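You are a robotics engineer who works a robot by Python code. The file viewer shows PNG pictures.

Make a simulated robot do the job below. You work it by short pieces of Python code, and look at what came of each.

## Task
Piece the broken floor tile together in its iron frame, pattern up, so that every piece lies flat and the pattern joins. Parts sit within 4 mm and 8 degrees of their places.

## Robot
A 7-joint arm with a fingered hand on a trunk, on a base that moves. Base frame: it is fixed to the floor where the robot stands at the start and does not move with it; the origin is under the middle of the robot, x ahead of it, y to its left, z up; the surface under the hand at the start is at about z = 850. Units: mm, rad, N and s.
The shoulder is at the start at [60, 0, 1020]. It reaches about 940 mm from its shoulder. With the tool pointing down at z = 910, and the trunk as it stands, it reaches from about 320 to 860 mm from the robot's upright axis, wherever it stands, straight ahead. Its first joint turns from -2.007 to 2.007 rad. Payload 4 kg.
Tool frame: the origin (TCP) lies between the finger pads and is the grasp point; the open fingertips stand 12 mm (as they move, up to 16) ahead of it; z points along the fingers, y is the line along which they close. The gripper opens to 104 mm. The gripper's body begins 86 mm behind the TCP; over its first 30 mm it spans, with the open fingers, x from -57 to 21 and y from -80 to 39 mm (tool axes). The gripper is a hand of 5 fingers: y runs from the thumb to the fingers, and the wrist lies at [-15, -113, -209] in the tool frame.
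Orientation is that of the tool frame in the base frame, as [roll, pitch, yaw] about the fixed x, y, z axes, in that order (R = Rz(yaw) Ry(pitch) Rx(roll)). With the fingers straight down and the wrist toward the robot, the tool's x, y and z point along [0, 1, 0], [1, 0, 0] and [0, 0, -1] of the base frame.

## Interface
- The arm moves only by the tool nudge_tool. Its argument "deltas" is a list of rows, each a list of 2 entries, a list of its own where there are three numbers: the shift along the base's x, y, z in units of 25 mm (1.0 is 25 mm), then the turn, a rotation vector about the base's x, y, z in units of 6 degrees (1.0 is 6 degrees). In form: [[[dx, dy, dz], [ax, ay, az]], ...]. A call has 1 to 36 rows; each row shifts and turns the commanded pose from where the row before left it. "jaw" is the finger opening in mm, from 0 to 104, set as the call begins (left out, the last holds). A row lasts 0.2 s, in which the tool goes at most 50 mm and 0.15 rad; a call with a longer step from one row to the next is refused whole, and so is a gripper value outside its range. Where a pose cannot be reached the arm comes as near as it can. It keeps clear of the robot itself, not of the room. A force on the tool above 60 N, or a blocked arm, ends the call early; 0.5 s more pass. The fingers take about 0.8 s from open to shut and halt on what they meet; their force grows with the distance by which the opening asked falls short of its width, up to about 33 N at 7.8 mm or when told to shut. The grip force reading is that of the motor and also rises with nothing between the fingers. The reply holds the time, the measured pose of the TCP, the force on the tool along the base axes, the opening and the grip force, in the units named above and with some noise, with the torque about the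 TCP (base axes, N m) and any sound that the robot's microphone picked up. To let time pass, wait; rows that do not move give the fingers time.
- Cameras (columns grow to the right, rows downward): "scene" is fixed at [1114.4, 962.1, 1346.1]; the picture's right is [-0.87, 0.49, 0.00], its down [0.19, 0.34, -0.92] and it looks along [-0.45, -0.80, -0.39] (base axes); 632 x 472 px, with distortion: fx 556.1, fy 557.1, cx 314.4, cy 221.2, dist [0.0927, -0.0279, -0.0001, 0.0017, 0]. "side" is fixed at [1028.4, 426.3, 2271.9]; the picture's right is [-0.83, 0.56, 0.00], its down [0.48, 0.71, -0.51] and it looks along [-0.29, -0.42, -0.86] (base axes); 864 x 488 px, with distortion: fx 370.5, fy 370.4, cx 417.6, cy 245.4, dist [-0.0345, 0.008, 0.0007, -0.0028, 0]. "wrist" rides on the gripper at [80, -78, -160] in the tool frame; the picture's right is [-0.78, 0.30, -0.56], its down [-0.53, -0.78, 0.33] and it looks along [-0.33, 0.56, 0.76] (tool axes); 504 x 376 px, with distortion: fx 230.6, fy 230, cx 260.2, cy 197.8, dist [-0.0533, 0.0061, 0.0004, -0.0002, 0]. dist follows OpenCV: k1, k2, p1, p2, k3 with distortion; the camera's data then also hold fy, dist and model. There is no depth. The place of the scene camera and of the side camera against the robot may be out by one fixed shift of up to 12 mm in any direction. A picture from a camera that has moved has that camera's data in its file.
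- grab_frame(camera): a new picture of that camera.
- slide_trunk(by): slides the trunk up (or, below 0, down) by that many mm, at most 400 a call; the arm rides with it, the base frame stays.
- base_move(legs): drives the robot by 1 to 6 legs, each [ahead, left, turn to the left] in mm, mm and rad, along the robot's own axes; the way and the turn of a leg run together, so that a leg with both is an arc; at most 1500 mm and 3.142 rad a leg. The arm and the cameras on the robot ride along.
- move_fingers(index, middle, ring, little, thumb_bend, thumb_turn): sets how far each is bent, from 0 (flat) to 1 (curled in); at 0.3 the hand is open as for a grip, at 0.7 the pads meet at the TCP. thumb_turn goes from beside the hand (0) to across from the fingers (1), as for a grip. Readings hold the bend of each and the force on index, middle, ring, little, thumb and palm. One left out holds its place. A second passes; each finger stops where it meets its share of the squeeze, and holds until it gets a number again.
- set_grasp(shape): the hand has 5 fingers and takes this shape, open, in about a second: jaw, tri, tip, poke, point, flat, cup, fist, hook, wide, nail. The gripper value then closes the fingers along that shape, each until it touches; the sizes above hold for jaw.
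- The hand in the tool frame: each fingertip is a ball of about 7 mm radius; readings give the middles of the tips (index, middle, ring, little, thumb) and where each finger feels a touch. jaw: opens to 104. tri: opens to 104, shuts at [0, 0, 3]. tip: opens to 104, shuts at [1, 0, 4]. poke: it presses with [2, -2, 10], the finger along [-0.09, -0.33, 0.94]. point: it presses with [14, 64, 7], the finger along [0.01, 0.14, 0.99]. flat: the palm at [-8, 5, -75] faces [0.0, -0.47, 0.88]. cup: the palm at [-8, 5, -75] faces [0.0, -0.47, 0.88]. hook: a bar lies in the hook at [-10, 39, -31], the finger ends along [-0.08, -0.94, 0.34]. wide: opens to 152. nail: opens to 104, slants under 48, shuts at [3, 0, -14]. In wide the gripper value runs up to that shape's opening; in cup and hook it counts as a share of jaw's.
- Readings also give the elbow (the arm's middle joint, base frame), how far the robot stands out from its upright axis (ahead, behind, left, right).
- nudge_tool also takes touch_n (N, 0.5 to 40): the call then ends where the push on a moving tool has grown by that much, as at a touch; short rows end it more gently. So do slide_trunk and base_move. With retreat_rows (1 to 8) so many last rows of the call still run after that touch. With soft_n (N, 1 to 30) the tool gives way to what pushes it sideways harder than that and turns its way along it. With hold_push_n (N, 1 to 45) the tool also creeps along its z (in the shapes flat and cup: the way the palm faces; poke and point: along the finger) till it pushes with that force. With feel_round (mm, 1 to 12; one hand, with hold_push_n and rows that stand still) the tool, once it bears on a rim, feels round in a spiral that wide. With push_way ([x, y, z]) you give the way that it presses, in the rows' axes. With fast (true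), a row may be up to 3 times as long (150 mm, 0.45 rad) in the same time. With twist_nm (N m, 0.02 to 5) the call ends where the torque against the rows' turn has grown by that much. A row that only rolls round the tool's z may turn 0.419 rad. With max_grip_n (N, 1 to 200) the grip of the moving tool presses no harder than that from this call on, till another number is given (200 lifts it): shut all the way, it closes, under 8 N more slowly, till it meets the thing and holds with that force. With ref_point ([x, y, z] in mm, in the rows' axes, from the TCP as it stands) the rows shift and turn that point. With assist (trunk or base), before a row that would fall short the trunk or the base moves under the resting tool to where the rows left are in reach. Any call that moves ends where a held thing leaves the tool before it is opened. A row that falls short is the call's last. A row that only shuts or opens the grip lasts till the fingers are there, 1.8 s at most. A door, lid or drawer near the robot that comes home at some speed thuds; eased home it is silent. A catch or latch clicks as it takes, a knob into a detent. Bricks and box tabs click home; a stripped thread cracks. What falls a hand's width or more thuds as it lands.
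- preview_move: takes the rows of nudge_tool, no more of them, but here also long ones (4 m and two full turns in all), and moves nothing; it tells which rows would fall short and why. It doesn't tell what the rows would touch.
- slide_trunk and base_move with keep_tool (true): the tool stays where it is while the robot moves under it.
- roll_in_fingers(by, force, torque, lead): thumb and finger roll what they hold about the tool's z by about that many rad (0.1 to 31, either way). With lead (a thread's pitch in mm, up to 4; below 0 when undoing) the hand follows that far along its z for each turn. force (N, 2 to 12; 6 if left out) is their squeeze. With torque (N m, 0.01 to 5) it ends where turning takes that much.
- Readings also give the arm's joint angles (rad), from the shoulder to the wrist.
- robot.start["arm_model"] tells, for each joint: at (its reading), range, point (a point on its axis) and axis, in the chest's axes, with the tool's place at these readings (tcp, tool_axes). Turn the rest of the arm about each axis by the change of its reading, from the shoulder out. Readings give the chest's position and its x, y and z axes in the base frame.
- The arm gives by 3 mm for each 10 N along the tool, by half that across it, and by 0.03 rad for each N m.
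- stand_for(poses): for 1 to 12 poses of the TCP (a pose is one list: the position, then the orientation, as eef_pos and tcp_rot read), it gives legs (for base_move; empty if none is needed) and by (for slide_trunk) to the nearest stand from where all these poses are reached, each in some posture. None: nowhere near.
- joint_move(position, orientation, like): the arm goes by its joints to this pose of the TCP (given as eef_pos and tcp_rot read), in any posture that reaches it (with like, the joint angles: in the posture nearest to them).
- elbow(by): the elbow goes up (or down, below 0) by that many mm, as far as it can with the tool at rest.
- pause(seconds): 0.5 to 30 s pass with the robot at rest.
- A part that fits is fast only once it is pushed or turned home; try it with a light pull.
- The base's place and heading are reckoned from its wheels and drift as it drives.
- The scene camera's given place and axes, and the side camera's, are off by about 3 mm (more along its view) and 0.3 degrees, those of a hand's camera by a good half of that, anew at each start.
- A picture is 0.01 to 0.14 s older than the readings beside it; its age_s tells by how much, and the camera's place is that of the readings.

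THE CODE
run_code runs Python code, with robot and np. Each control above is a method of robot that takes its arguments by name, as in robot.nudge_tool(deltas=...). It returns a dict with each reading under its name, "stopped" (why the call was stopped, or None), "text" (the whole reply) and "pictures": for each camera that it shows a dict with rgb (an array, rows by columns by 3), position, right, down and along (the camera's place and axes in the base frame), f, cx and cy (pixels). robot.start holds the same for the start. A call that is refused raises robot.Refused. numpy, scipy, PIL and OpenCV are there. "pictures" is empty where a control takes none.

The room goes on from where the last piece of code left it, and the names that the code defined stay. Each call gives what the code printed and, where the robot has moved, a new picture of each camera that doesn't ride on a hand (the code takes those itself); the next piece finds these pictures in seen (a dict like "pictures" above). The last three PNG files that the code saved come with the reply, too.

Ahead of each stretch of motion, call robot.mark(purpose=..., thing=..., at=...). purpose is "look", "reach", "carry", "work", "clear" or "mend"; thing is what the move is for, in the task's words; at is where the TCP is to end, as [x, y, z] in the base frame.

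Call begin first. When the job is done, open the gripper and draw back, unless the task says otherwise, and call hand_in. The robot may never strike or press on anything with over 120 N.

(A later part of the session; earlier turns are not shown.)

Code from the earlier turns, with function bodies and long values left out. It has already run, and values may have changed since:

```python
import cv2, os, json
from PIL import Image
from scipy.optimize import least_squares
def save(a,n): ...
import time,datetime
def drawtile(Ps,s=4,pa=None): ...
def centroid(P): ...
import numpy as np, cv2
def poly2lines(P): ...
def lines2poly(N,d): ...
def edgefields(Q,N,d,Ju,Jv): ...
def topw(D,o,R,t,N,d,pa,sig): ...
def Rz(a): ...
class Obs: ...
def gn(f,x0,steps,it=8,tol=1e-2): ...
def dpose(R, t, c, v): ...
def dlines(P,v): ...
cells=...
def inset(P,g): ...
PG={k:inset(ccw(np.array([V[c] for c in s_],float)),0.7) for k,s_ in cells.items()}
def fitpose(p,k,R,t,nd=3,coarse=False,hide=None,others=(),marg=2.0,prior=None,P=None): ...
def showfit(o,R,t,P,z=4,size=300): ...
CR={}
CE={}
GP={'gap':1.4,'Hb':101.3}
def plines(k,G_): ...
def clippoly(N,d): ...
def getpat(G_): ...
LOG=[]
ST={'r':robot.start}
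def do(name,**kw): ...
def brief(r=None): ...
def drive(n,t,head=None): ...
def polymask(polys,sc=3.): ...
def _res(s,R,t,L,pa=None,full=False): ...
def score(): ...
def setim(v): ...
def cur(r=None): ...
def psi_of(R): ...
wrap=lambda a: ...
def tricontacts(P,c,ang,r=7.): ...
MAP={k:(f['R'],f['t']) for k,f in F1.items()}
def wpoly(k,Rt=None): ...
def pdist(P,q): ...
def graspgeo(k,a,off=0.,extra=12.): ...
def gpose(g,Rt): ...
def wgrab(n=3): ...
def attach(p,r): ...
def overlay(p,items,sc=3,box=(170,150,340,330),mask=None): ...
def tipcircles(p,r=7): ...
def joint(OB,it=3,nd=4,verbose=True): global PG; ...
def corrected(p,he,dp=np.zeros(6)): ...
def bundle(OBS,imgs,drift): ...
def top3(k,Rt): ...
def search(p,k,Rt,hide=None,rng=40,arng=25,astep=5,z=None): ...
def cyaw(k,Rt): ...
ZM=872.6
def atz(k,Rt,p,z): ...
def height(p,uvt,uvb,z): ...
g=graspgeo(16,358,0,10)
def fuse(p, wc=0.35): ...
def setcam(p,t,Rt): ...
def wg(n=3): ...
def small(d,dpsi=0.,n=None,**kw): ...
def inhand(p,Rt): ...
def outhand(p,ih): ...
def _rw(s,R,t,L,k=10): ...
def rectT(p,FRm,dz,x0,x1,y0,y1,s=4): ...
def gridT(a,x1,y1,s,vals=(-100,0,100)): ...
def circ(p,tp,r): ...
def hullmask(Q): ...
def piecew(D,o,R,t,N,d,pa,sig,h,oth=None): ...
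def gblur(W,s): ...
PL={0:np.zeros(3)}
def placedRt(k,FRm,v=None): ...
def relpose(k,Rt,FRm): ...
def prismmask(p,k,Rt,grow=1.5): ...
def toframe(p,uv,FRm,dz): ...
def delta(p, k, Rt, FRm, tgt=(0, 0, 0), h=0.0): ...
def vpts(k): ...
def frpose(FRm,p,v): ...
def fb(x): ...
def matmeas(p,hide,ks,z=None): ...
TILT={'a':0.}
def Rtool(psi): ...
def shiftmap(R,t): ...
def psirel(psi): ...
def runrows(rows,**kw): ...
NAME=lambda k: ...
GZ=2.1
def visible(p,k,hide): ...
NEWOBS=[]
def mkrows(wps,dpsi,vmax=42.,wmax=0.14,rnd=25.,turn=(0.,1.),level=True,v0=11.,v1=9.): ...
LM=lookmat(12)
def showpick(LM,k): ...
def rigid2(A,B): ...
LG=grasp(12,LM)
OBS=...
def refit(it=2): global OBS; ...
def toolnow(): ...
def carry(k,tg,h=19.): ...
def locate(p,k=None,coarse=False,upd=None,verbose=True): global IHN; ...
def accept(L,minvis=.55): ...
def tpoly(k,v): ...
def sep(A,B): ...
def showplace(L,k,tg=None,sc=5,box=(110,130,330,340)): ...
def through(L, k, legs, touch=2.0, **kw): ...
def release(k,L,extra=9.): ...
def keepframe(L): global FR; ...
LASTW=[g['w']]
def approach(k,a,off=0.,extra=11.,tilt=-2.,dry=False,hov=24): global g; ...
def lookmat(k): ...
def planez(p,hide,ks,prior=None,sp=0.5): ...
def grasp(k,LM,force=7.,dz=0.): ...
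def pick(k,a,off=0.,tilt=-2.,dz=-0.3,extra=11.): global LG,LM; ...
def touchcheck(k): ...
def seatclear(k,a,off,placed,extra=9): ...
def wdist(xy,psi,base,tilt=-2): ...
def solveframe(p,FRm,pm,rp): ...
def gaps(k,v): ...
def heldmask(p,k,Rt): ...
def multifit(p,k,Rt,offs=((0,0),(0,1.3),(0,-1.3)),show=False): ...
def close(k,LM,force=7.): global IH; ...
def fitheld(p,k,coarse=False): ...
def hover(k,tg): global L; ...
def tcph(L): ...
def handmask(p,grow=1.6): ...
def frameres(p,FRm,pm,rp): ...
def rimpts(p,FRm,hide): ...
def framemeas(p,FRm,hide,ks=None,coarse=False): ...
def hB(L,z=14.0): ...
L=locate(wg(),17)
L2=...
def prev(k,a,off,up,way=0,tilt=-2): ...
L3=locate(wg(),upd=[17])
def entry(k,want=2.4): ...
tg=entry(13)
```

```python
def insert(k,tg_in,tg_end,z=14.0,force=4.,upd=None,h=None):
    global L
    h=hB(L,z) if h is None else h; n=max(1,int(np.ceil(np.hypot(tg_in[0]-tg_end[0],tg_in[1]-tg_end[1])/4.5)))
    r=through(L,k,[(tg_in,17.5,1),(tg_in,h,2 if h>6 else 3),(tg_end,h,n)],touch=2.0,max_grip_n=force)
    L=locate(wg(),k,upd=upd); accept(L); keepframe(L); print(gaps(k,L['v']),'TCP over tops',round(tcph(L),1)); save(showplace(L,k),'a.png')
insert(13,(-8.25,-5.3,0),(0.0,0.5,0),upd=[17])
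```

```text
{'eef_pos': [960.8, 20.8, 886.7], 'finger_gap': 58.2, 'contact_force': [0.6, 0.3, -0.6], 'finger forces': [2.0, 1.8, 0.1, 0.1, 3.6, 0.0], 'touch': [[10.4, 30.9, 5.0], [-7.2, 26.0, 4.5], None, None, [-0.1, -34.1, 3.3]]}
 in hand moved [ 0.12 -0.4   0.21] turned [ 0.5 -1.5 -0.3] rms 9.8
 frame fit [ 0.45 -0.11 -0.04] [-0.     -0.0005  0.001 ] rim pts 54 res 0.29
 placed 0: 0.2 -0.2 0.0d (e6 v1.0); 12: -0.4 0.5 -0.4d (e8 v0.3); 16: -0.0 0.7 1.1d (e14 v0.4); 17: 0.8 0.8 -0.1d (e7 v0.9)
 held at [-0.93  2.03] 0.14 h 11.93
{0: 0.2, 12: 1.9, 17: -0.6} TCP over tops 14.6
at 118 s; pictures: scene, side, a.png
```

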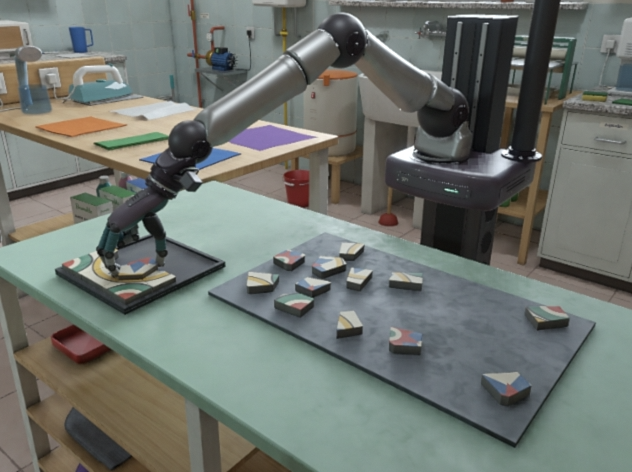

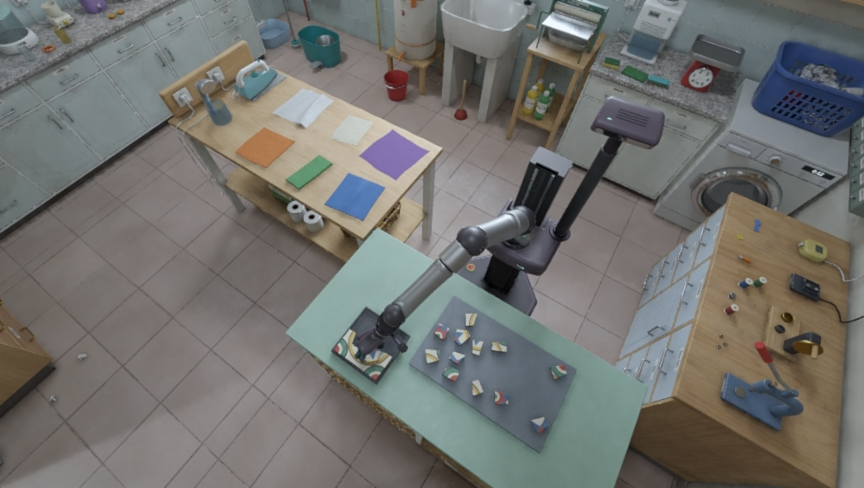

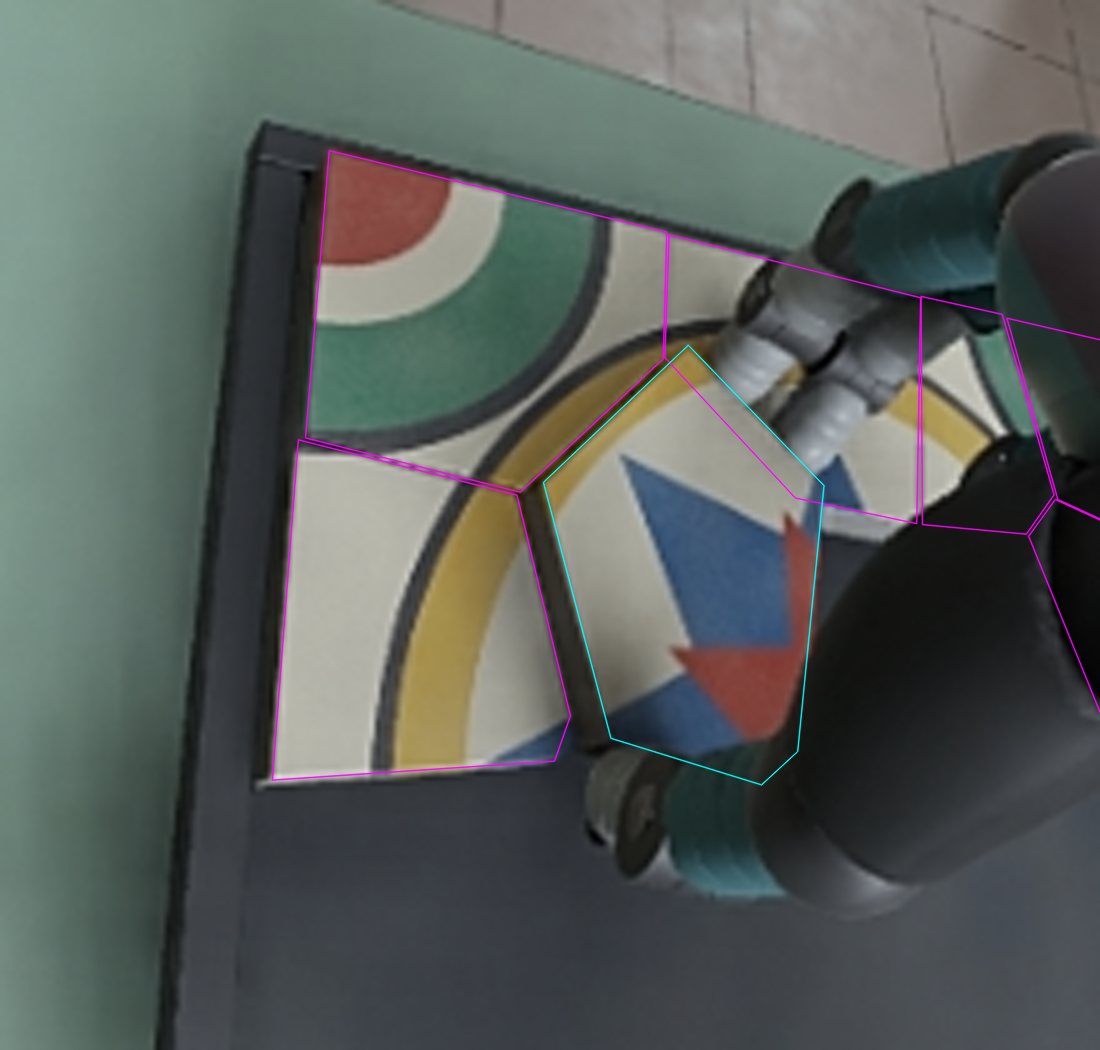

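```python
def finish(k,tg,z=13.7,tol=1.1,h=None,rimmin=0.7,force=False):
    global L,L2
    if tg is not None:
        r=through(L,k,[(tg,hB(L,z) if h is None else h,2)],touch=1.6)
        L=locate(wg(),k); accept(L); keepframe(L)
    gp=gaps(k,L['v']); print(gp,'TCP over tops',round(tcph(L),1))
    ok=(tg is None or np.abs(L['v'][:2]-tg[:2]).max()<tol) and all(v>=(rimmin if isinstance(j,str) else -0.7) for j,v in gp.items()) and L['h']<12.6
    if ok or force:
        L2=release(k,L); keepframe(L2); save(showplace(L2,k),'a.png')
    else: print('NOT RELEASED'); save(showplace(L,k),'a.png')
finish(13,(0.2,1.1,0))
```

```text
{'eef_pos': [961.2, 20.8, 885.7], 'finger_gap': 58.7, 'contact_force': [-1.0, 0.9, -1.0], 'finger forces': [1.7, 2.2, 0.0, 0.1, 4.0, 0.0], 'touch': [[10.6, 31.1, 3.5], [-9.3, 27.3, 7.1], None, None, [0.0, -33.6, 3.1]]}
 in hand moved [ 0.06 -0.63  0.3 ] turned [ 0.6 -1.4 -0.1] rms 9.4
 frame fit [-0.94  0.22  0.2 ] [ 0.0008 -0.0008  0.0004] rim pts 55 res 0.19
 placed 0: 0.3 -0.2 -0.0d (e6 v1.0); 17: 0.8 0.8 -0.1d (e7 v0.9); 12: -0.3 0.4 -0.5d (e8 v0.3); 16: -0.1 0.8 0.4d (e14 v0.4)
 held at [0.36 1.22] -0.02 h 10.95
{0: -0.0, 12: 0.5, 17: 0.6} TCP over tops 13.7
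 frame fit [-0.66  0.14  0.12] [ 0.0005  0.0002 -0.0009] rim pts 55 res 0.29
 placed 0: 0.3 -0.2 -0.0d (e10 v1.0); 17: 0.8 0.8 -0.1d (e12 v1.0); 12: -0.4 0.5 -0.2d (e10 v0.5); 16: -0.4 0.6 0.4d (e14 v0.4); 13: -0.8 -0.3 -0.6d (e7 v0.9)
 release shift [-1.19 -1.54] -0.5 {0: 1.8, 12: 0.4, 17: 1.6}
at 121 s; pictures: scene, side, a.png
```

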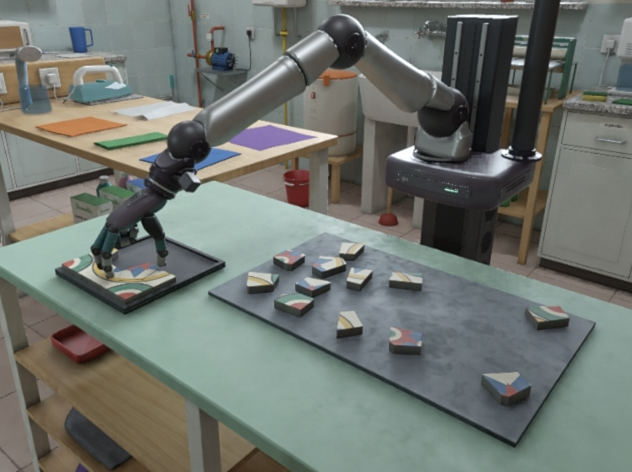

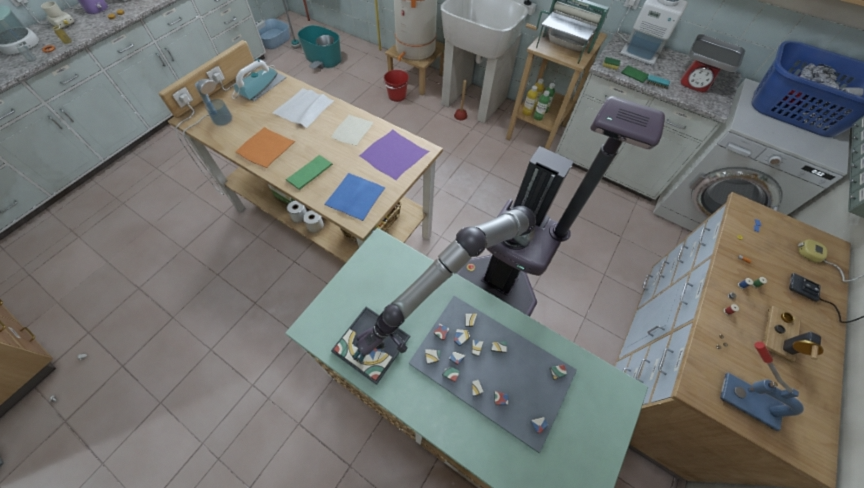

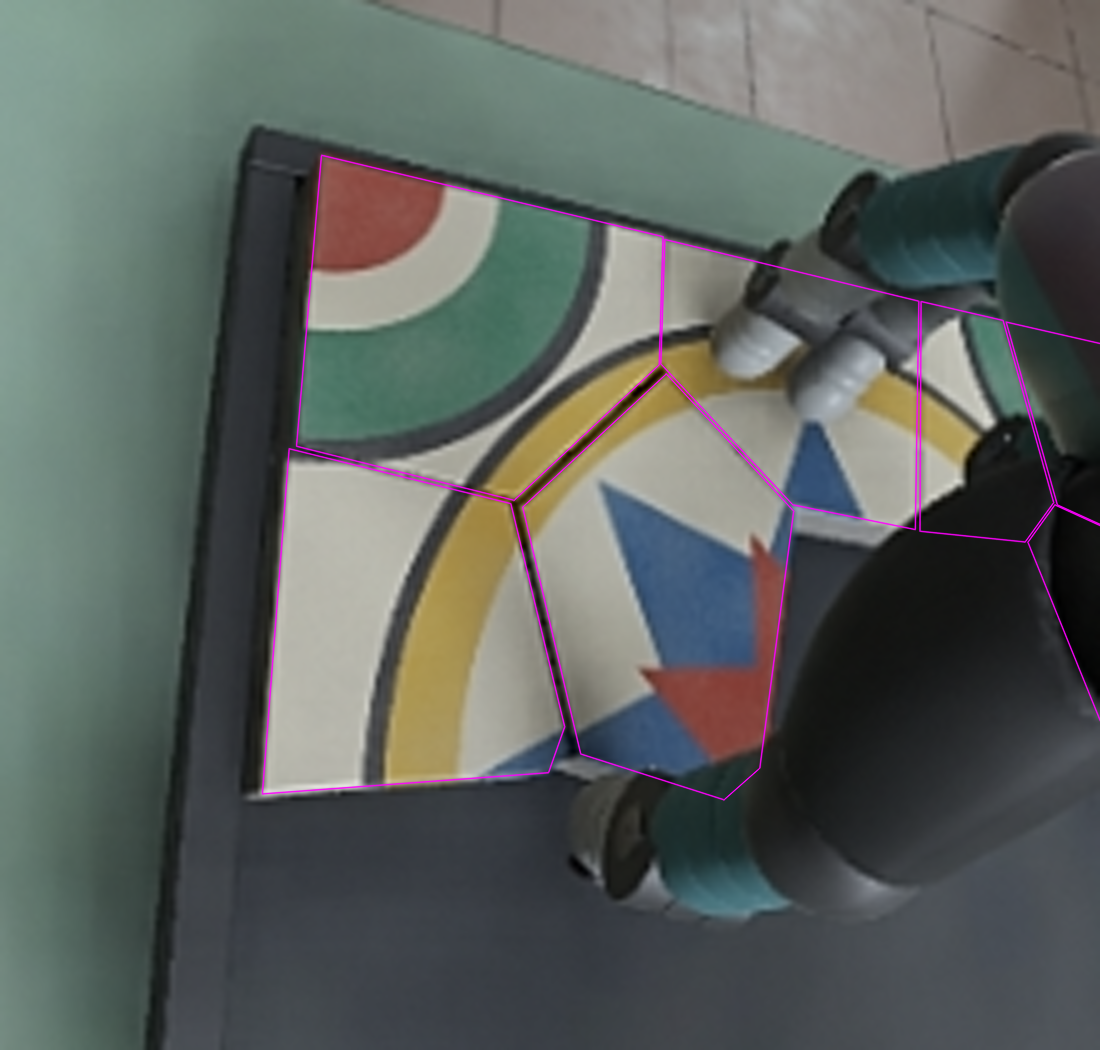

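```python
own={c:[(k,s_) for k in cells for c_,s_ in CE[k] if isinstance(c_,str) and c_==c] for c in CR}
def crackline(c):
    a=CR[c]['ang']+GP['a_'+c]; n=np.array([np.cos(a),np.sin(a)]); return n,CR[c]['mid']+n*GP['o_'+c]
pairs=[]
for c,o in own.items():
    if c=='hd': o=[x for x in o if x[0]!=17]
    if len(o)==2:
        n,m=crackline(c); i,j=(o[0][0],o[1][0]) if o[0][1]>0 else (o[1][0],o[0][0]); t_=np.array([-n[1],n[0]])
        pairs.append((c,i,j,m+t_*CR[c]['L']/2,m-t_*CR[c]['L']/2))
def vres(x,pw):
    S=x[:38].reshape(19,2); w=x[38:] if pw else np.zeros(19); r=[]
    for c,i,j,a,b in pairs:
        d=S[j]-S[i]; L_=np.linalg.norm(d); off=(S[j]@S[j]-S[i]@S[i]-w[j]+w[i])/2/L_
        r+=[(a@d/L_-off),(b@d/L_-off)]
    return np.r_[r,w/300] if pw else np.array(r)
x0=np.concatenate([centroid(PG[k]) for k in range(19)])
sv=least_squares(vres,x0,args=(False,),loss='soft_l1',f_scale=.3); print('voronoi rms',np.sqrt(np.mean(sv.fun**2)),np.abs(sv.fun).max())
print([(p_[1],p_[2],np.round(sv.fun[2*i:2*i+2],2).tolist()) for i,p_ in enumerate(pairs) if np.abs(sv.fun[2*i:2*i+2]).max()>.25])
SITES=sv.x.reshape(19,2)
def vcell(k,S,gap=1.0,Hb=99.5):
    N=[np.array(v,float) for v in((1,0),(0,1),(-1,0),(0,-1))]; d=[Hb]*4
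    for j in range(19):
        if j!=k: e=S[j]-S[k]; L_=np.linalg.norm(e); N.append(e/L_); d.append((S[j]@S[j]-S[k]@S[k])/2/L_-gap/2)
    return clippoly(np.array(N),np.array(d))
PV={k:vcell(k,SITES) for k in range(19)}; save(drawtile(PV,5),'a.png')
save(overlay(L2['p'],[(np.c_[PV[j],np.zeros(len(PV[j]))]@placedRt(j,L2['FR'])[0].T+placedRt(j,L2['FR'])[1],(255,0,255)) for j in PL],10,(170,220,270,310)),'b.png')
```

```text
voronoi rms 0.21034522712178938 0.7481052831907365
[(1, 10, [-0.08, -0.29]), (3, 18, [0.29, 0.08]), (3, 15, [-0.01, -0.75]), (3, 4, [0.28, -0.48]), (3, 5, [-0.32, -0.35]), (4, 13, [0.09, 0.34]), (4, 9, [0.21, 0.39]), (5, 9, [0.37, -0.25]), (6, 18, [0.54, -0.1]), (13, 17, [0.32, -0.44])]
at 121 s; pictures: a.png, b.png
```

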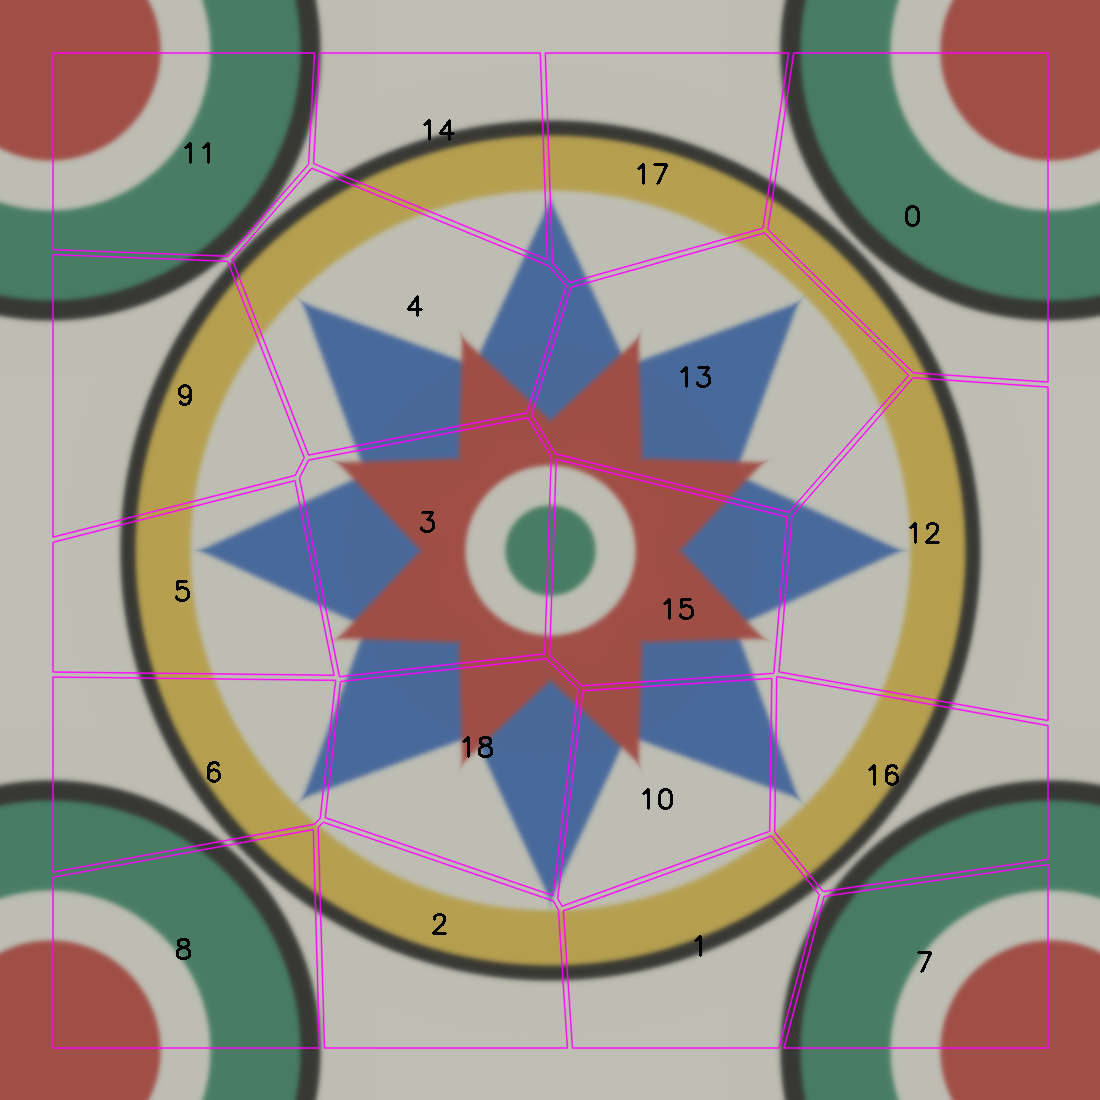

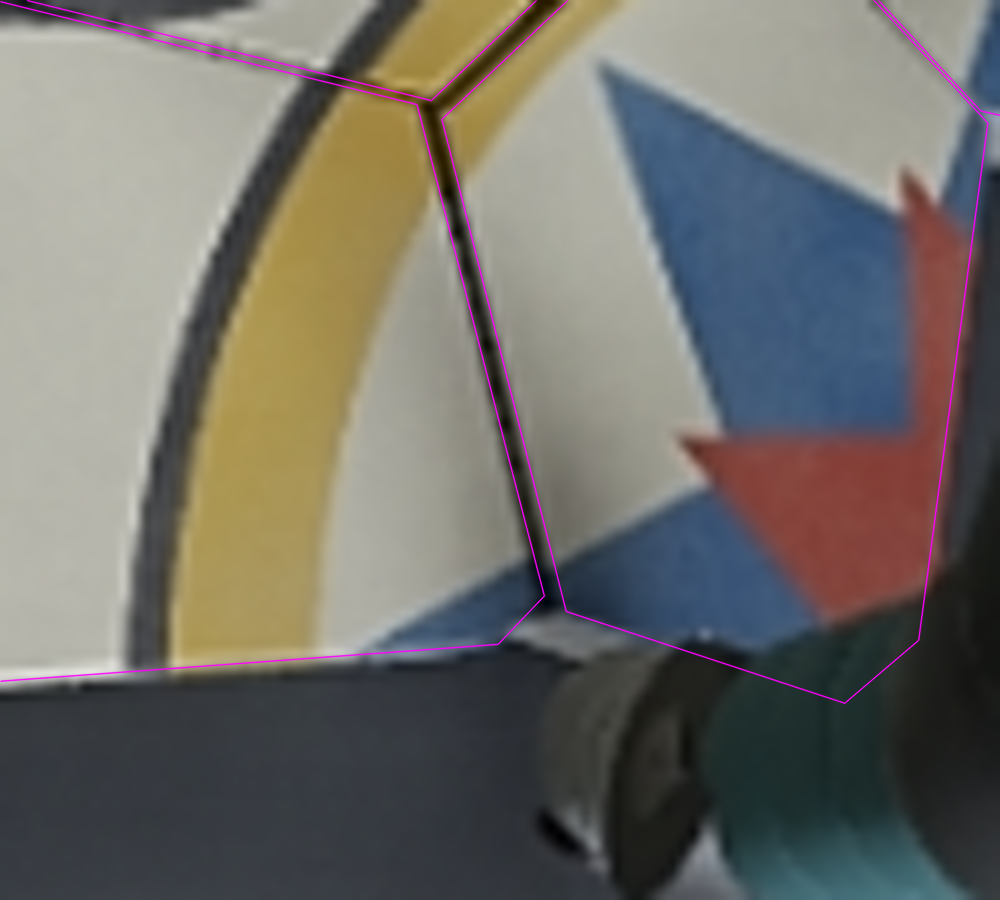

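```python
RN=[np.array(v,float) for v in((1,0),(0,1),(-1,0),(0,-1))]
def vedges(k,S,minlen=2.0):
    P=vcell(k,S); N,d=poly2lines(P); Ls=np.linalg.norm(np.roll(P,-1,0)-P,axis=1); out=[]
    for n,dd,l in zip(N,d,Ls):
        if l<minlen: continue
        if abs(dd-99.5)<1e-6 and np.abs(n).max()>0.99999: out.append(('rim',np.round(n))); continue
        js=[j for j in range(19) if j!=k]; out.append(('c',min(js,key=lambda j:np.linalg.norm((S[j]-S[k])/np.linalg.norm(S[j]-S[k])-n)+abs((S[j]@S[j]-S[k]@S[k])/2/np.linalg.norm(S[j]-S[k])-.5-dd)/50)))
    return out
VE={k:vedges(k,SITES) for k in range(19)}
def vlines(k,S,gap=1.0,Hb=99.5):
    N=[];d=[]
    for t_,j in VE[k]:
        if t_=='rim': N.append(j); d.append(Hb)
        else: e=S[j]-S[k]; l=np.linalg.norm(e); N.append(e/l); d.append((S[j]@S[j]-S[k]@S[k])/2/l-gap/2)
    return np.array(N),np.array(d)
def refit(it=2,nb=3):
    global OBS,SITES,PG
    for o in NEWOBS: o['cam']='n'; o['nd']=3
    OBS+=NEWOBS; NEWOBS.clear(); use=[]
    for k in cells: use+=sorted([o for o in OBS if o['k']==k],key=lambda o:-o['n'])[:nb]
    old=dict(PG); S0_=SITES.copy(); PG={k:lines2poly(*vlines(k,SITES)) for k in range(19)}
    for _ in range(it):
        Hs=np.eye(38)/4.; gs=(SITES-S0_).ravel()/4.; st=[]; tot=[]
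        for ob in use:
            k=ob['k']; R,t=ob['R'],ob['t']; c=centroid(PG[k]); L_=vlines(k,SITES); o=Obs(ob['p'],PG[k],R,t,2.0,ob.get('hide'))
            if not o.ok: st.append(None); continue
            o.reweight(R,t,L_,25); o.reweight(R,t,L_); tot.append(o.rms); r=o.res(R,t,L_)
            idx=[2*j+a for j in [k]+[j for t_,j in VE[k] if t_=='c'] for a in(0,1)]; Jg=[]
            for i in idx:
                S=SITES.copy().ravel(); S[i]+=.1; Jg.append((o.res(R,t,vlines(k,S.reshape(19,2)))-r)/.1)
            hs=np.array([.05,.05,.002,.05]); Jp=np.stack([(o.res(*dpose(R,t,c,np.eye(4)[i]*hs[i]),L_)-r)/hs[i] for i in range(4)],1); Jg=np.stack(Jg,1)
            A=np.linalg.inv(Jp.T@Jp+np.diag([1e-3,1e-3,1e-3,25**2/0.15**2])); B=Jp.T@Jg; w=1/25**2
            Hs[np.ix_(idx,idx)]+=w*(Jg.T@Jg-B.T@A@B); gs[idx]+=w*(Jg.T@r-B.T@A@(Jp.T@r)); st.append((A,B,Jp.T@r,idx,c))
        dx=-np.linalg.solve(Hs,gs); SITES=SITES+dx.reshape(19,2)
        for ob,s_ in zip(use,st):
            if s_: A,B,g_,idx,c=s_; ob['R'],ob['t']=dpose(ob['R'],ob['t'],c,-A@(g_+B@dx[idx]))
        PG={k:lines2poly(*vlines(k,SITES)) for k in range(19)}; print(round(np.mean(tot),2),round(np.abs(dx).max(),2))
    print({k:round(float(max(np.abs(pdist(old[k],q)) for q in PG[k])),1) for k in PG})
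t0_=time.time(); refit(3); print(time.time()-t0_)
ADJ={k:{j for j in range(19) if j!=k and sep(PG[k],PG[j])<3} for k in range(19)}
L2=locate(L2['p']); accept(L2)
pick(15,356,0,dz=0.8)
```

```text
6.42 0.28
6.2 0.17
6.05 0.11
{0: 0.3, 1: 0.6, 2: 0.4, 3: 0.8, 4: 0.6, 5: 0.1, 6: 0.3, 7: 0.2, 8: 0.3, 9: 0.3, 10: 0.2, 11: 0.5, 12: 0.2, 13: 0.6, 14: 0.3, 15: 0.2, 16: 0.2, 17: 2.3, 18: 0.6}
45.03169274330139
 frame fit [-0.55  0.12  0.15] [ 0.0009  0.0004 -0.0017] rim pts 56 res 0.31
 placed 0: 0.3 -0.3 -0.1d (e7 v1.0); 17: 0.8 0.8 -0.1d (e9 v1.0); 13: -0.8 -0.3 -0.7d (e7 v0.9); 12: -0.4 0.6 -0.2d (e10 v0.5); 16: -0.4 0.6 0.5d (e14 v0.4)
piece 15 w 46.0 open 57.3 clear 26.4 turn 142 yaw 117
found 15 match 0.91 rms 4.4 moved [2.7 1.4 0.  0.1]
 others [(6, [1.7, 0.5]), (8, [3.3, 0.1]), (14, [2.6, 0.8])] 
 plane 872.72 [[872.6, 0.5], [873.1, 1.0], [872.3, 0.6], [873.4, 0.6]]
 clear now 26.9
descend [  2.8  -0.6 -25. ] 0.1
{'finger_gap': 41.9, 'finger forces': [3.3, 2.9, 0.0, 0.0, 6.2, 0.1], 'mean force': [0.0, -0.02, -0.12]}
 at grip moved [-0.3 -0.3  0.4  0.5] rms 6.1 plane 872.98 2 TCP over top 0.65 touch [(0.2, -2.9), (-1.0, -2.6), (1.1, -3.4)]
at 129 s; pictures: scene, side, a.png
```

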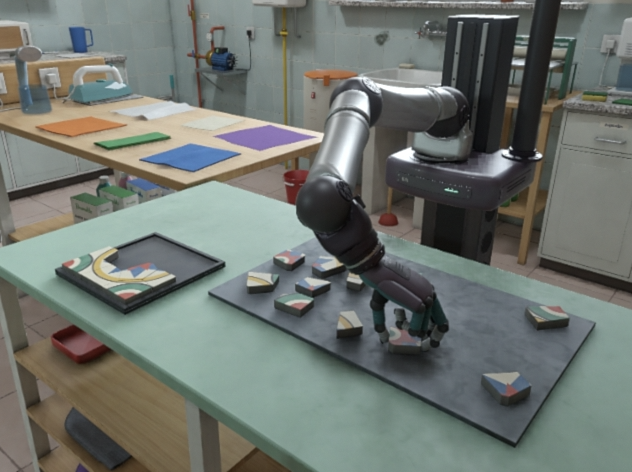

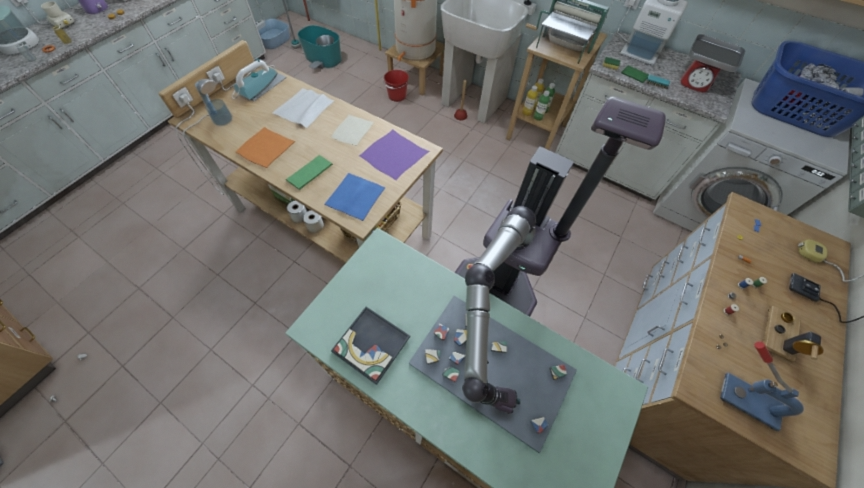

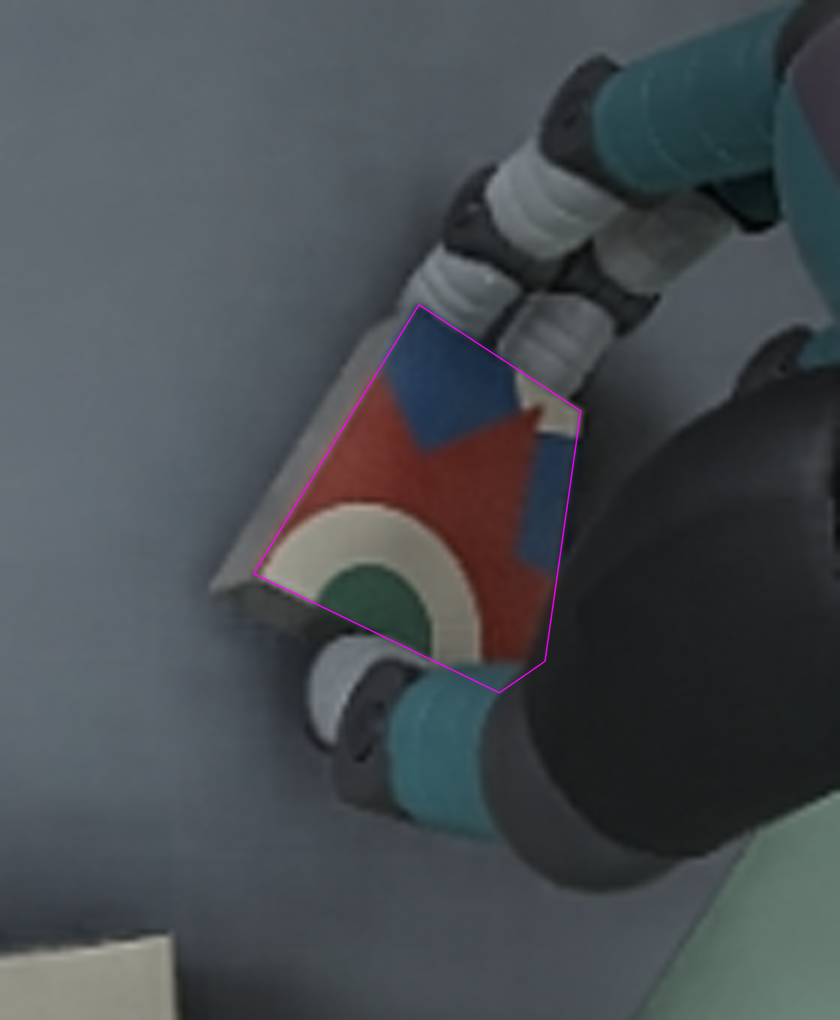

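```python
p=LG['p']; f=fitpose(p,15,*LG['Rt'],hide=heldmask(p,15,LG['Rt']),nd=4); print('own fit: TCP over top',p['tcp'][2]-cyaw(15,(f['R'],f['t']))[2])
q=LM['p']; f=fitpose(q,15,*MAP[15],hide=LM['hd'],nd=4); print('hover own fit: TCP over top',q['tcp'][2]-cyaw(15,(f['R'],f['t']))[2], 'used',q['tcp'][2]-LM['z'])
for n,kw,r_ in LOG[-3:]: print(r_['eef_pos'],r_['joint angles'],np.round(np.sum([d[0] for d in kw['deltas']],0)*25,1))
# how well are small moves followed?
prev_=None
for n,kw,r_ in LOG:
    if n=='nudge_tool' and prev_ is not None and not r_['stopped']:
        c=np.sum([d[0] for d in kw['deltas']],0)*25
        if 0.1<np.linalg.norm(c)<40: print(np.round(c,1),np.round(np.array(r_['eef_pos'])-prev_['eef_pos']-c,1),round(r_['time']-prev_['time'],1),prev_['stopped'] is not None)
    prev_=r_
```

```text
own fit: TCP over top 0.23512047798760705
hover own fit: TCP over top 27.602910331412318 used 27.937265010106557
[664.4, 418.1, 899.9] [0.017, 1.332, 0.958, 0.644, -0.248, 1.438, -1.642] [-297.2  395.9   12.8]
[666.5, 416.9, 874.1] [0.016, 1.372, 0.946, 0.639, -0.253, 1.412, -1.67] [  2.8  -0.6 -25. ]
[666.3, 416.4, 873.8] [0.017, 1.372, 0.946, 0.642, -0.253, 1.41, -1.67] [0. 0. 0.]
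[-20.4  21.  -26.4] [1.  0.  1.4] 1.4 False
[ 0.3 -0.3 -3.6] [-2.  -0.6 -0.1] 1.1 True
[  0.8   4.7 -23.2] [-0.8 -1.   0.5] 1.4 False
[ 0.  0. 10.] [ 2.1  0.7 -0.2] 1.0 False
[ -0.2   2.5 -17. ] [ 2.2 -0.2 -0.9] 1.5 False
[-0.7 -0.5 -2. ] [-0.8  0.5  0.3] 0.7 False
[  3.5  -1.3 -24.1] [ 2.1  0.7 -1.4] 1.5 False
[ -1.3   3.4 -11.8] [-0.4 -0.9  1.4] 1.4 False
[-0.3 -1.9 -7.8] [0.6 1.5 0.7] 1.2 False
[  1.    3.5 -23.2] [ 1.4  0.4 -0.8] 1.5 False
[  0.5  -0.  -17.9] [ 1.7 -1.5 -1. ] 1.4 False
[ 0.7 -0.1 -2.2] [-0.3 -0.3  0.8] 0.8 False
[ -2.4   2.4 -22.9] [0.5 0.2 1. ] 1.8 False
[ 2.7  1.5 -9.3] [-2.1 -0.8  0.3] 1.4 False
[ 1.9  1.1 -0.6] [ 0.8  0.9 -0.2] 0.8 False
[ -4.4   5.2 -26.3] [-0.1  0.9 -1.4] 1.6 False
[ 4.2  9.3 -7.9] [0.4 1.2 0.7] 1.7 False
[ 1.4 -0.5 -0.9] [-1.   0.5 -0.1] 0.8 False
[  2.8  -0.6 -25. ] [-0.7 -0.6 -0.8] 1.5 False
at 129 s; pictures: none, as the robot has not moved
```

```python
def gripheight(k,LM):
    p=wg(); hd=handmask(p); zs=[(0.5*(ZM+LM['z']),.6)]
    for j in [k]+LM['vs']:
        if visible(p,j,hd)>900:
            f=fitpose(p,j,*MAP[j],hide=hd,coarse=True) if j!=k else multifit(p,k,MAP[k],offs=((0,0),))
            if f is None or f['rms']>11: continue
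            f4=fitpose(p,j,f['R'],f['t'],hide=hd,nd=4); c=cyaw(j,(f4['R'],f4['t']))
            zs.append((c[2],float(np.hypot(0.25 if j!=k else .5,np.hypot(3*np.sqrt(np.linalg.inv(f4['H'])[3,3]),0.002*np.linalg.norm(c[:2]-p['tcp'][:2]))))))
    z=np.array(zs); w=1/z[:,1]**2; m=(z[:,0]*w).sum()/w.sum()
    for _ in range(5): w=1/z[:,1]**2/(1+((z[:,0]-m)/z[:,1]/1.5)**2); m=(z[:,0]*w).sum()/w.sum()
    return p['tcp'][2]-m
def grasp(k,LM,force=7.,dz=0.,band=(-1.0,0.9)):
    p=LM['p']; Rt=atz(k,MAP[k],p,LM['z']); pg,psi=gpose(g,Rt); d=pg+[0,0,GZ+dz+0.3]-p['tcp']; dps=wrap(psi-psi_of(p['Rt'])); print('descend',np.round(d,1),round(np.degrees(dps),1))
    robot.mark(purpose='reach',thing=NAME(k),at=(p['tcp']+d).tolist())
    n1=max(1,int(np.ceil(max(np.hypot(*d[:2])/9,abs(dps)/.12)))); z1=-max(0,min(-d[2]-15,9))
    kw={} if abs(g['op']-ST['r']['finger_gap'])<3.2 else dict(jaw=round(g['op'],1))
    r=do('nudge_tool',deltas=small([d[0],d[1],z1],dps,n1)+small([0,0,d[2]-z1],0,3),touch_n=3,**kw)
    if r['stopped']: brief(); print(r.get('touch')); return None
    for _ in range(2):
        e=gripheight(k,LM)-(GZ+dz); print(' height error',round(e,2))
        if band[0]<=e<=band[1]: break
        do('nudge_tool',deltas=small([0,0,-0.85*e],0,1))
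    LASTW[0]=g['w']; return close(k,LM,force)
robot.mark(purpose='mend',thing=NAME(15),at=(np.array(ST['r']['eef_pos'])+[0,0,2.3]).tolist())
MAP[15]=atz(15,LG['Rt'],LG['p'],LG['z'])
r=do('nudge_tool',deltas=small([0,0,0],0,2)+small([0,0,2.2],0,1),jaw=round(g['w']+6,1))
e=gripheight(15,LM); print('TCP over top',e)
if 1.9<e<3.9:
    LG=close(15,LM); save(overlay(LG['p'],[(top3(15,LG['Rt']),(255,0,255))],6,(180,160,320,330)),'a.png')
```

```text
TCP over top 3.1246883354715465
{'finger_gap': 41.2, 'finger forces': [3.4, 3.3, 0.0, 0.0, 6.4, 0.0], 'mean force': [-0.3, -0.22, 0.08]}
 at grip moved [ 0.3 -1.5 -0.1 -0.2] rms 6.5 plane 872.89 2 TCP over top 3.37 touch [(0.5, 0.3), (-1.1, -0.6), (0.5, -1.0)]
at 132 s; pictures: scene, side, a.png
```

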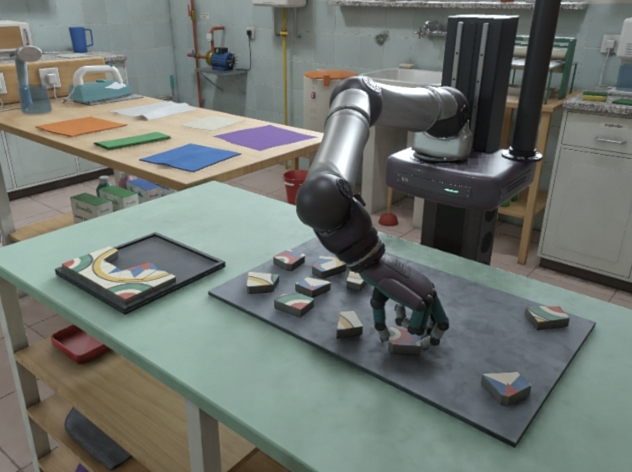

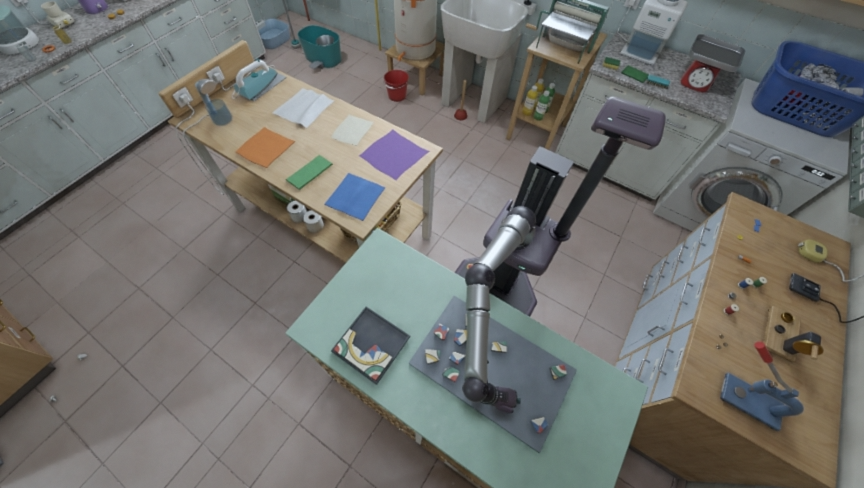

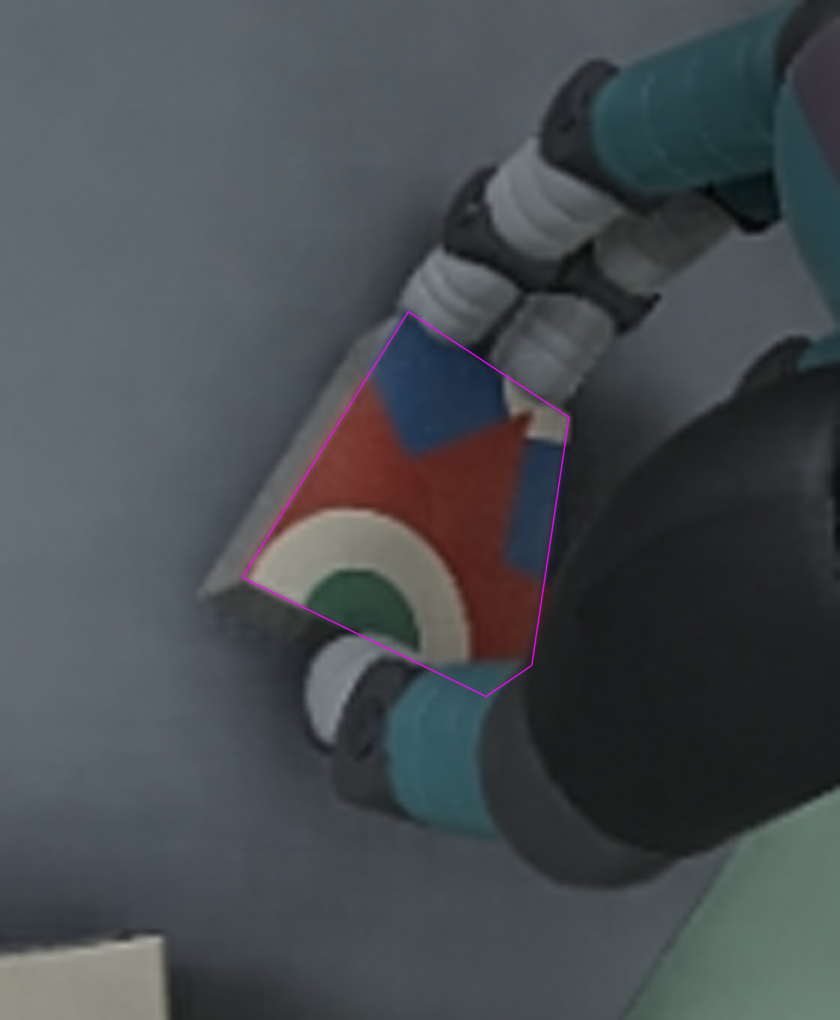

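```python
tg=entry(15); print(tg); hover(15,tg)
def sane(L): return L['held']['rms']<15 and np.abs(L['held']['v'][4:]).max()<0.07 and 16<L['h']<24
if sane(L): insert(15,tg,(0.3,1.4,0),upd=[13])
```

```text
(np.float64(-2.75), np.float64(-1.75), 0.0)
carry turn -122 to yaw -5
{'eef_pos': [966.3, -20.3, 893.9], 'finger_gap': 40.2, 'finger forces': [3.2, 3.1, 0.1, 0.1, 6.2, 0.1], 'joint angles': [0.569, 1.108, 0.342, 0.89, -0.07, 0.527, -0.398]}
 in hand moved [ 0.17 -0.1   0.06] turned [-0.4 -0.7 -0.1] rms 10.0
 frame fit [ 0.61  0.15 -0.28] [-0.0004 -0.0027 -0.0037] rim pts 59 res 0.32
 placed 13: -0.8 -0.3 -0.5d (e6 v1.0); 0: 0.4 -0.2 -0.2d (e8 v1.0); 17: 0.7 0.9 -0.0d (e7 v1.0); 12: -0.5 0.6 -0.5d (e7 v0.5); 16: -0.2 1.0 1.0d (e8 v0.3)
 held at [-0.98 -1.38] 0.34 h 17.97
{16: 0.7, 12: 0.7, 13: 1.7} {16: 2.5, 12: 2.5, 13: 2.7} TCP over tops 21.4
{'eef_pos': [964.8, -15.9, 885.7], 'finger_gap': 41.1, 'contact_force': [0.4, 0.0, -0.7], 'finger forces': [2.0, 1.8, 0.0, 0.1, 3.9, 0.0], 'touch': [[9.7, 22.1, 3.9], [-8.8, 21.9, 4.3], None, None, [-0.2, -23.6, 2.8]]}
 in hand moved [-0.22 -0.29  0.02] turned [ 0.  -0.2 -0.6] rms 9.5
 frame fit [ 0.15  0.53 -0.38] [-0.0004 -0.0035 -0.003 ] rim pts 60 res 0.31
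 placed 0: 0.4 -0.2 -0.2d (e7 v1.0); 17: 0.7 0.9 -0.0d (e7 v1.0); 12: -0.5 1.1 -0.5d (e10 v0.5); 16: -0.4 0.7 0.4d (e5 v0.5); 13: -0.3 1.2 0.5d (e6 v1.0)
 held at [-1.18  2.13] 0.37 h 10.98
{16: 2.4, 12: 1.2, 13: 0.3} TCP over tops 14.4
at 138 s; pictures: scene, side, a.png
```

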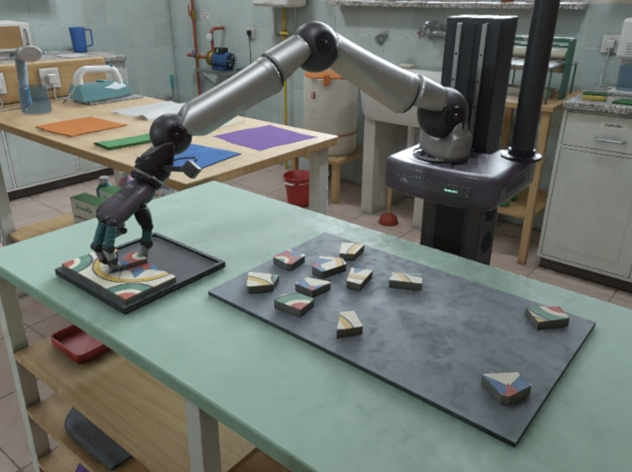

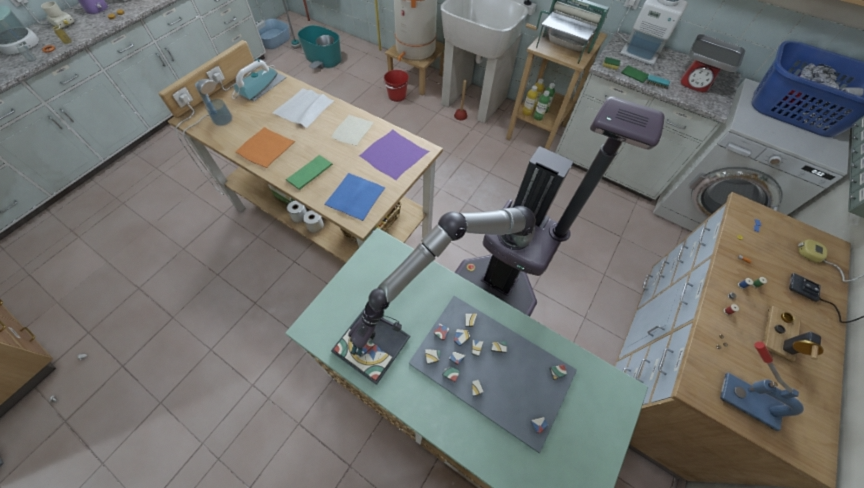

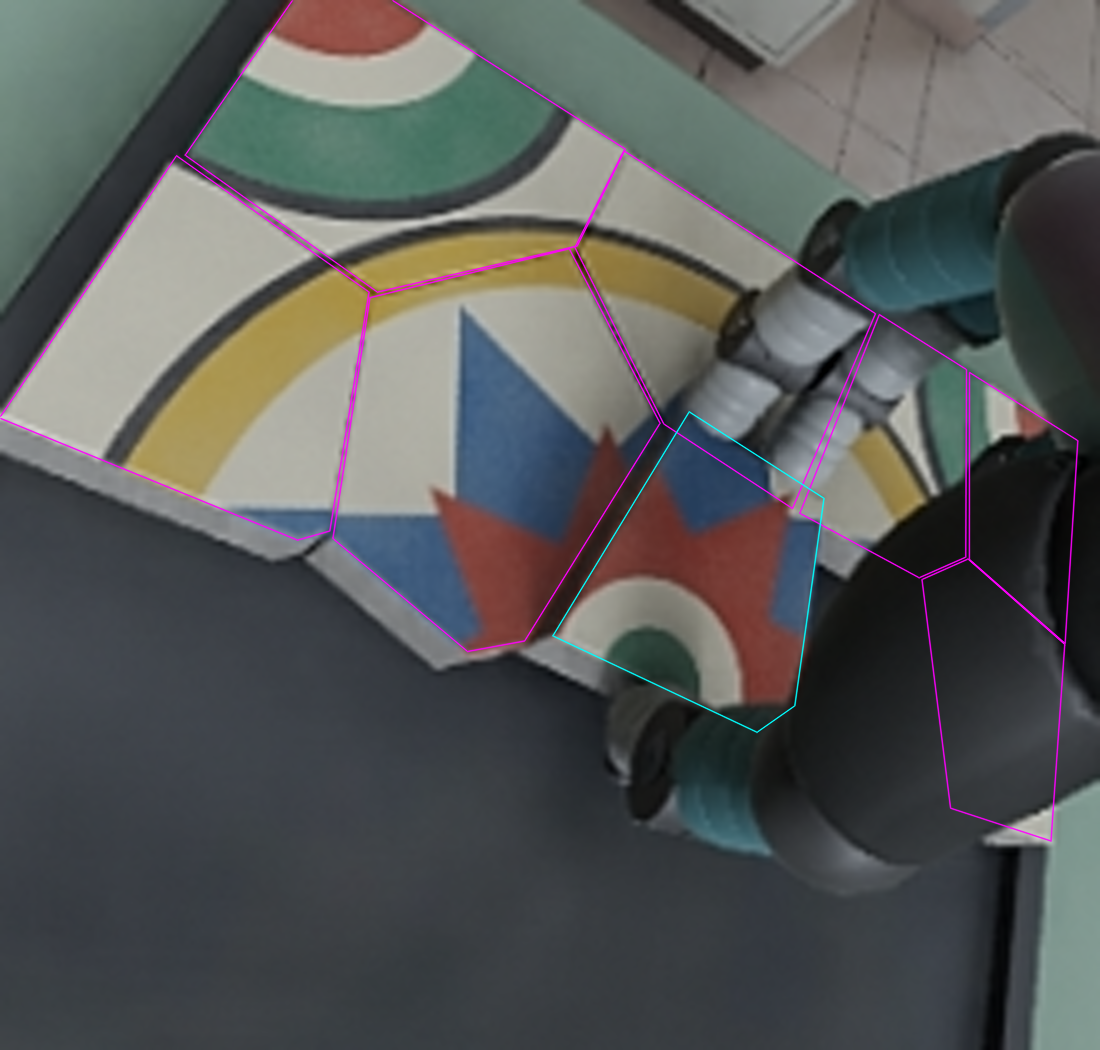

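```python
finish(15,None)
def good(k,L2,tol=2.6): return k in L2['rel'] and np.hypot(*L2['rel'][k][:2])<tol and abs(L2['rel'][k][2])<0.06 and L2['pm'][k]['rms']<13
for a,off in ((358,4),(358,3),(356,3),(354,2),(356,2)): print(a,off,[(round(c[1]),round(float(c[3]),1)) for c in graspgeo(10,a,off)['ct']])
os.replace('a.png','b.png'); save(np.array(Image.open('b.png')),'b.png')
if good(15,L2): pick(10,357,2.8,dz=0.9)
```

```text
{16: 2.4, 12: 1.2, 13: 0.3} TCP over tops 14.4
 frame fit [ 0.01  0.39 -0.37] [-0.0009 -0.0033 -0.0033] rim pts 60 res 0.27
 placed 13: -0.3 1.2 0.4d (e6 v1.0); 0: 0.4 -0.2 -0.1d (e7 v1.0); 17: 0.7 0.9 0.0d (e6 v1.0); 12: -0.5 0.8 -0.4d (e10 v0.6); 16: -0.4 0.6 0.7d (e7 v0.6); 15: -0.6 1.7 0.1d (e8 v1.0)
 release shift [ 0.54 -0.46] -0.3 {16: 2.1, 12: 1.0, 13: 0.5}
358 4 [(1, 8.6), (1, 4.6), (5, 14.4)]
358 3 [(1, 9.6), (1, 3.6), (5, 15.4)]
356 3 [(3, 10.6), (3, 2.6), (3, 14.5)]
354 2 [(5, 12.5), (5, 0.6), (1, 14.6)]
356 2 [(3, 11.6), (3, 1.6), (3, 15.5)]
piece 10 w 39.3 open 51.0 clear 23.2 turn -92 yaw -97
found 10 match 0.94 rms 5.2 moved [-2.5 -0.6  0.   0.2]
 others [(5, [-2.2, -1.8]), (9, [-2.4, -0.9]), (11, [-2.6, -0.8])] 
 plane 872.44 [[872.6, 0.5], [872.9, 0.8], [870.6, 0.8], [873.0, 0.7], [872.1, 0.5]]
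 clear now 25.0
descend [ -2.8  -0.9 -24.9] 0.3
 height error -0.22
{'finger_gap': 35.6, 'finger forces': [3.3, 3.8, 0.0, 0.0, 7.0, 0.0], 'mean force': [-0.19, -0.06, 0.06]}
 at grip moved [ 0.4 -2.8 -0.1 -0.3] rms 7.8 plane 872.48 4 TCP over top 2.64 touch [(-0.6, -0.9), (-0.6, -0.3), (0.4, -1.1)]
at 146 s; pictures: scene, side, b.png, a.png
```

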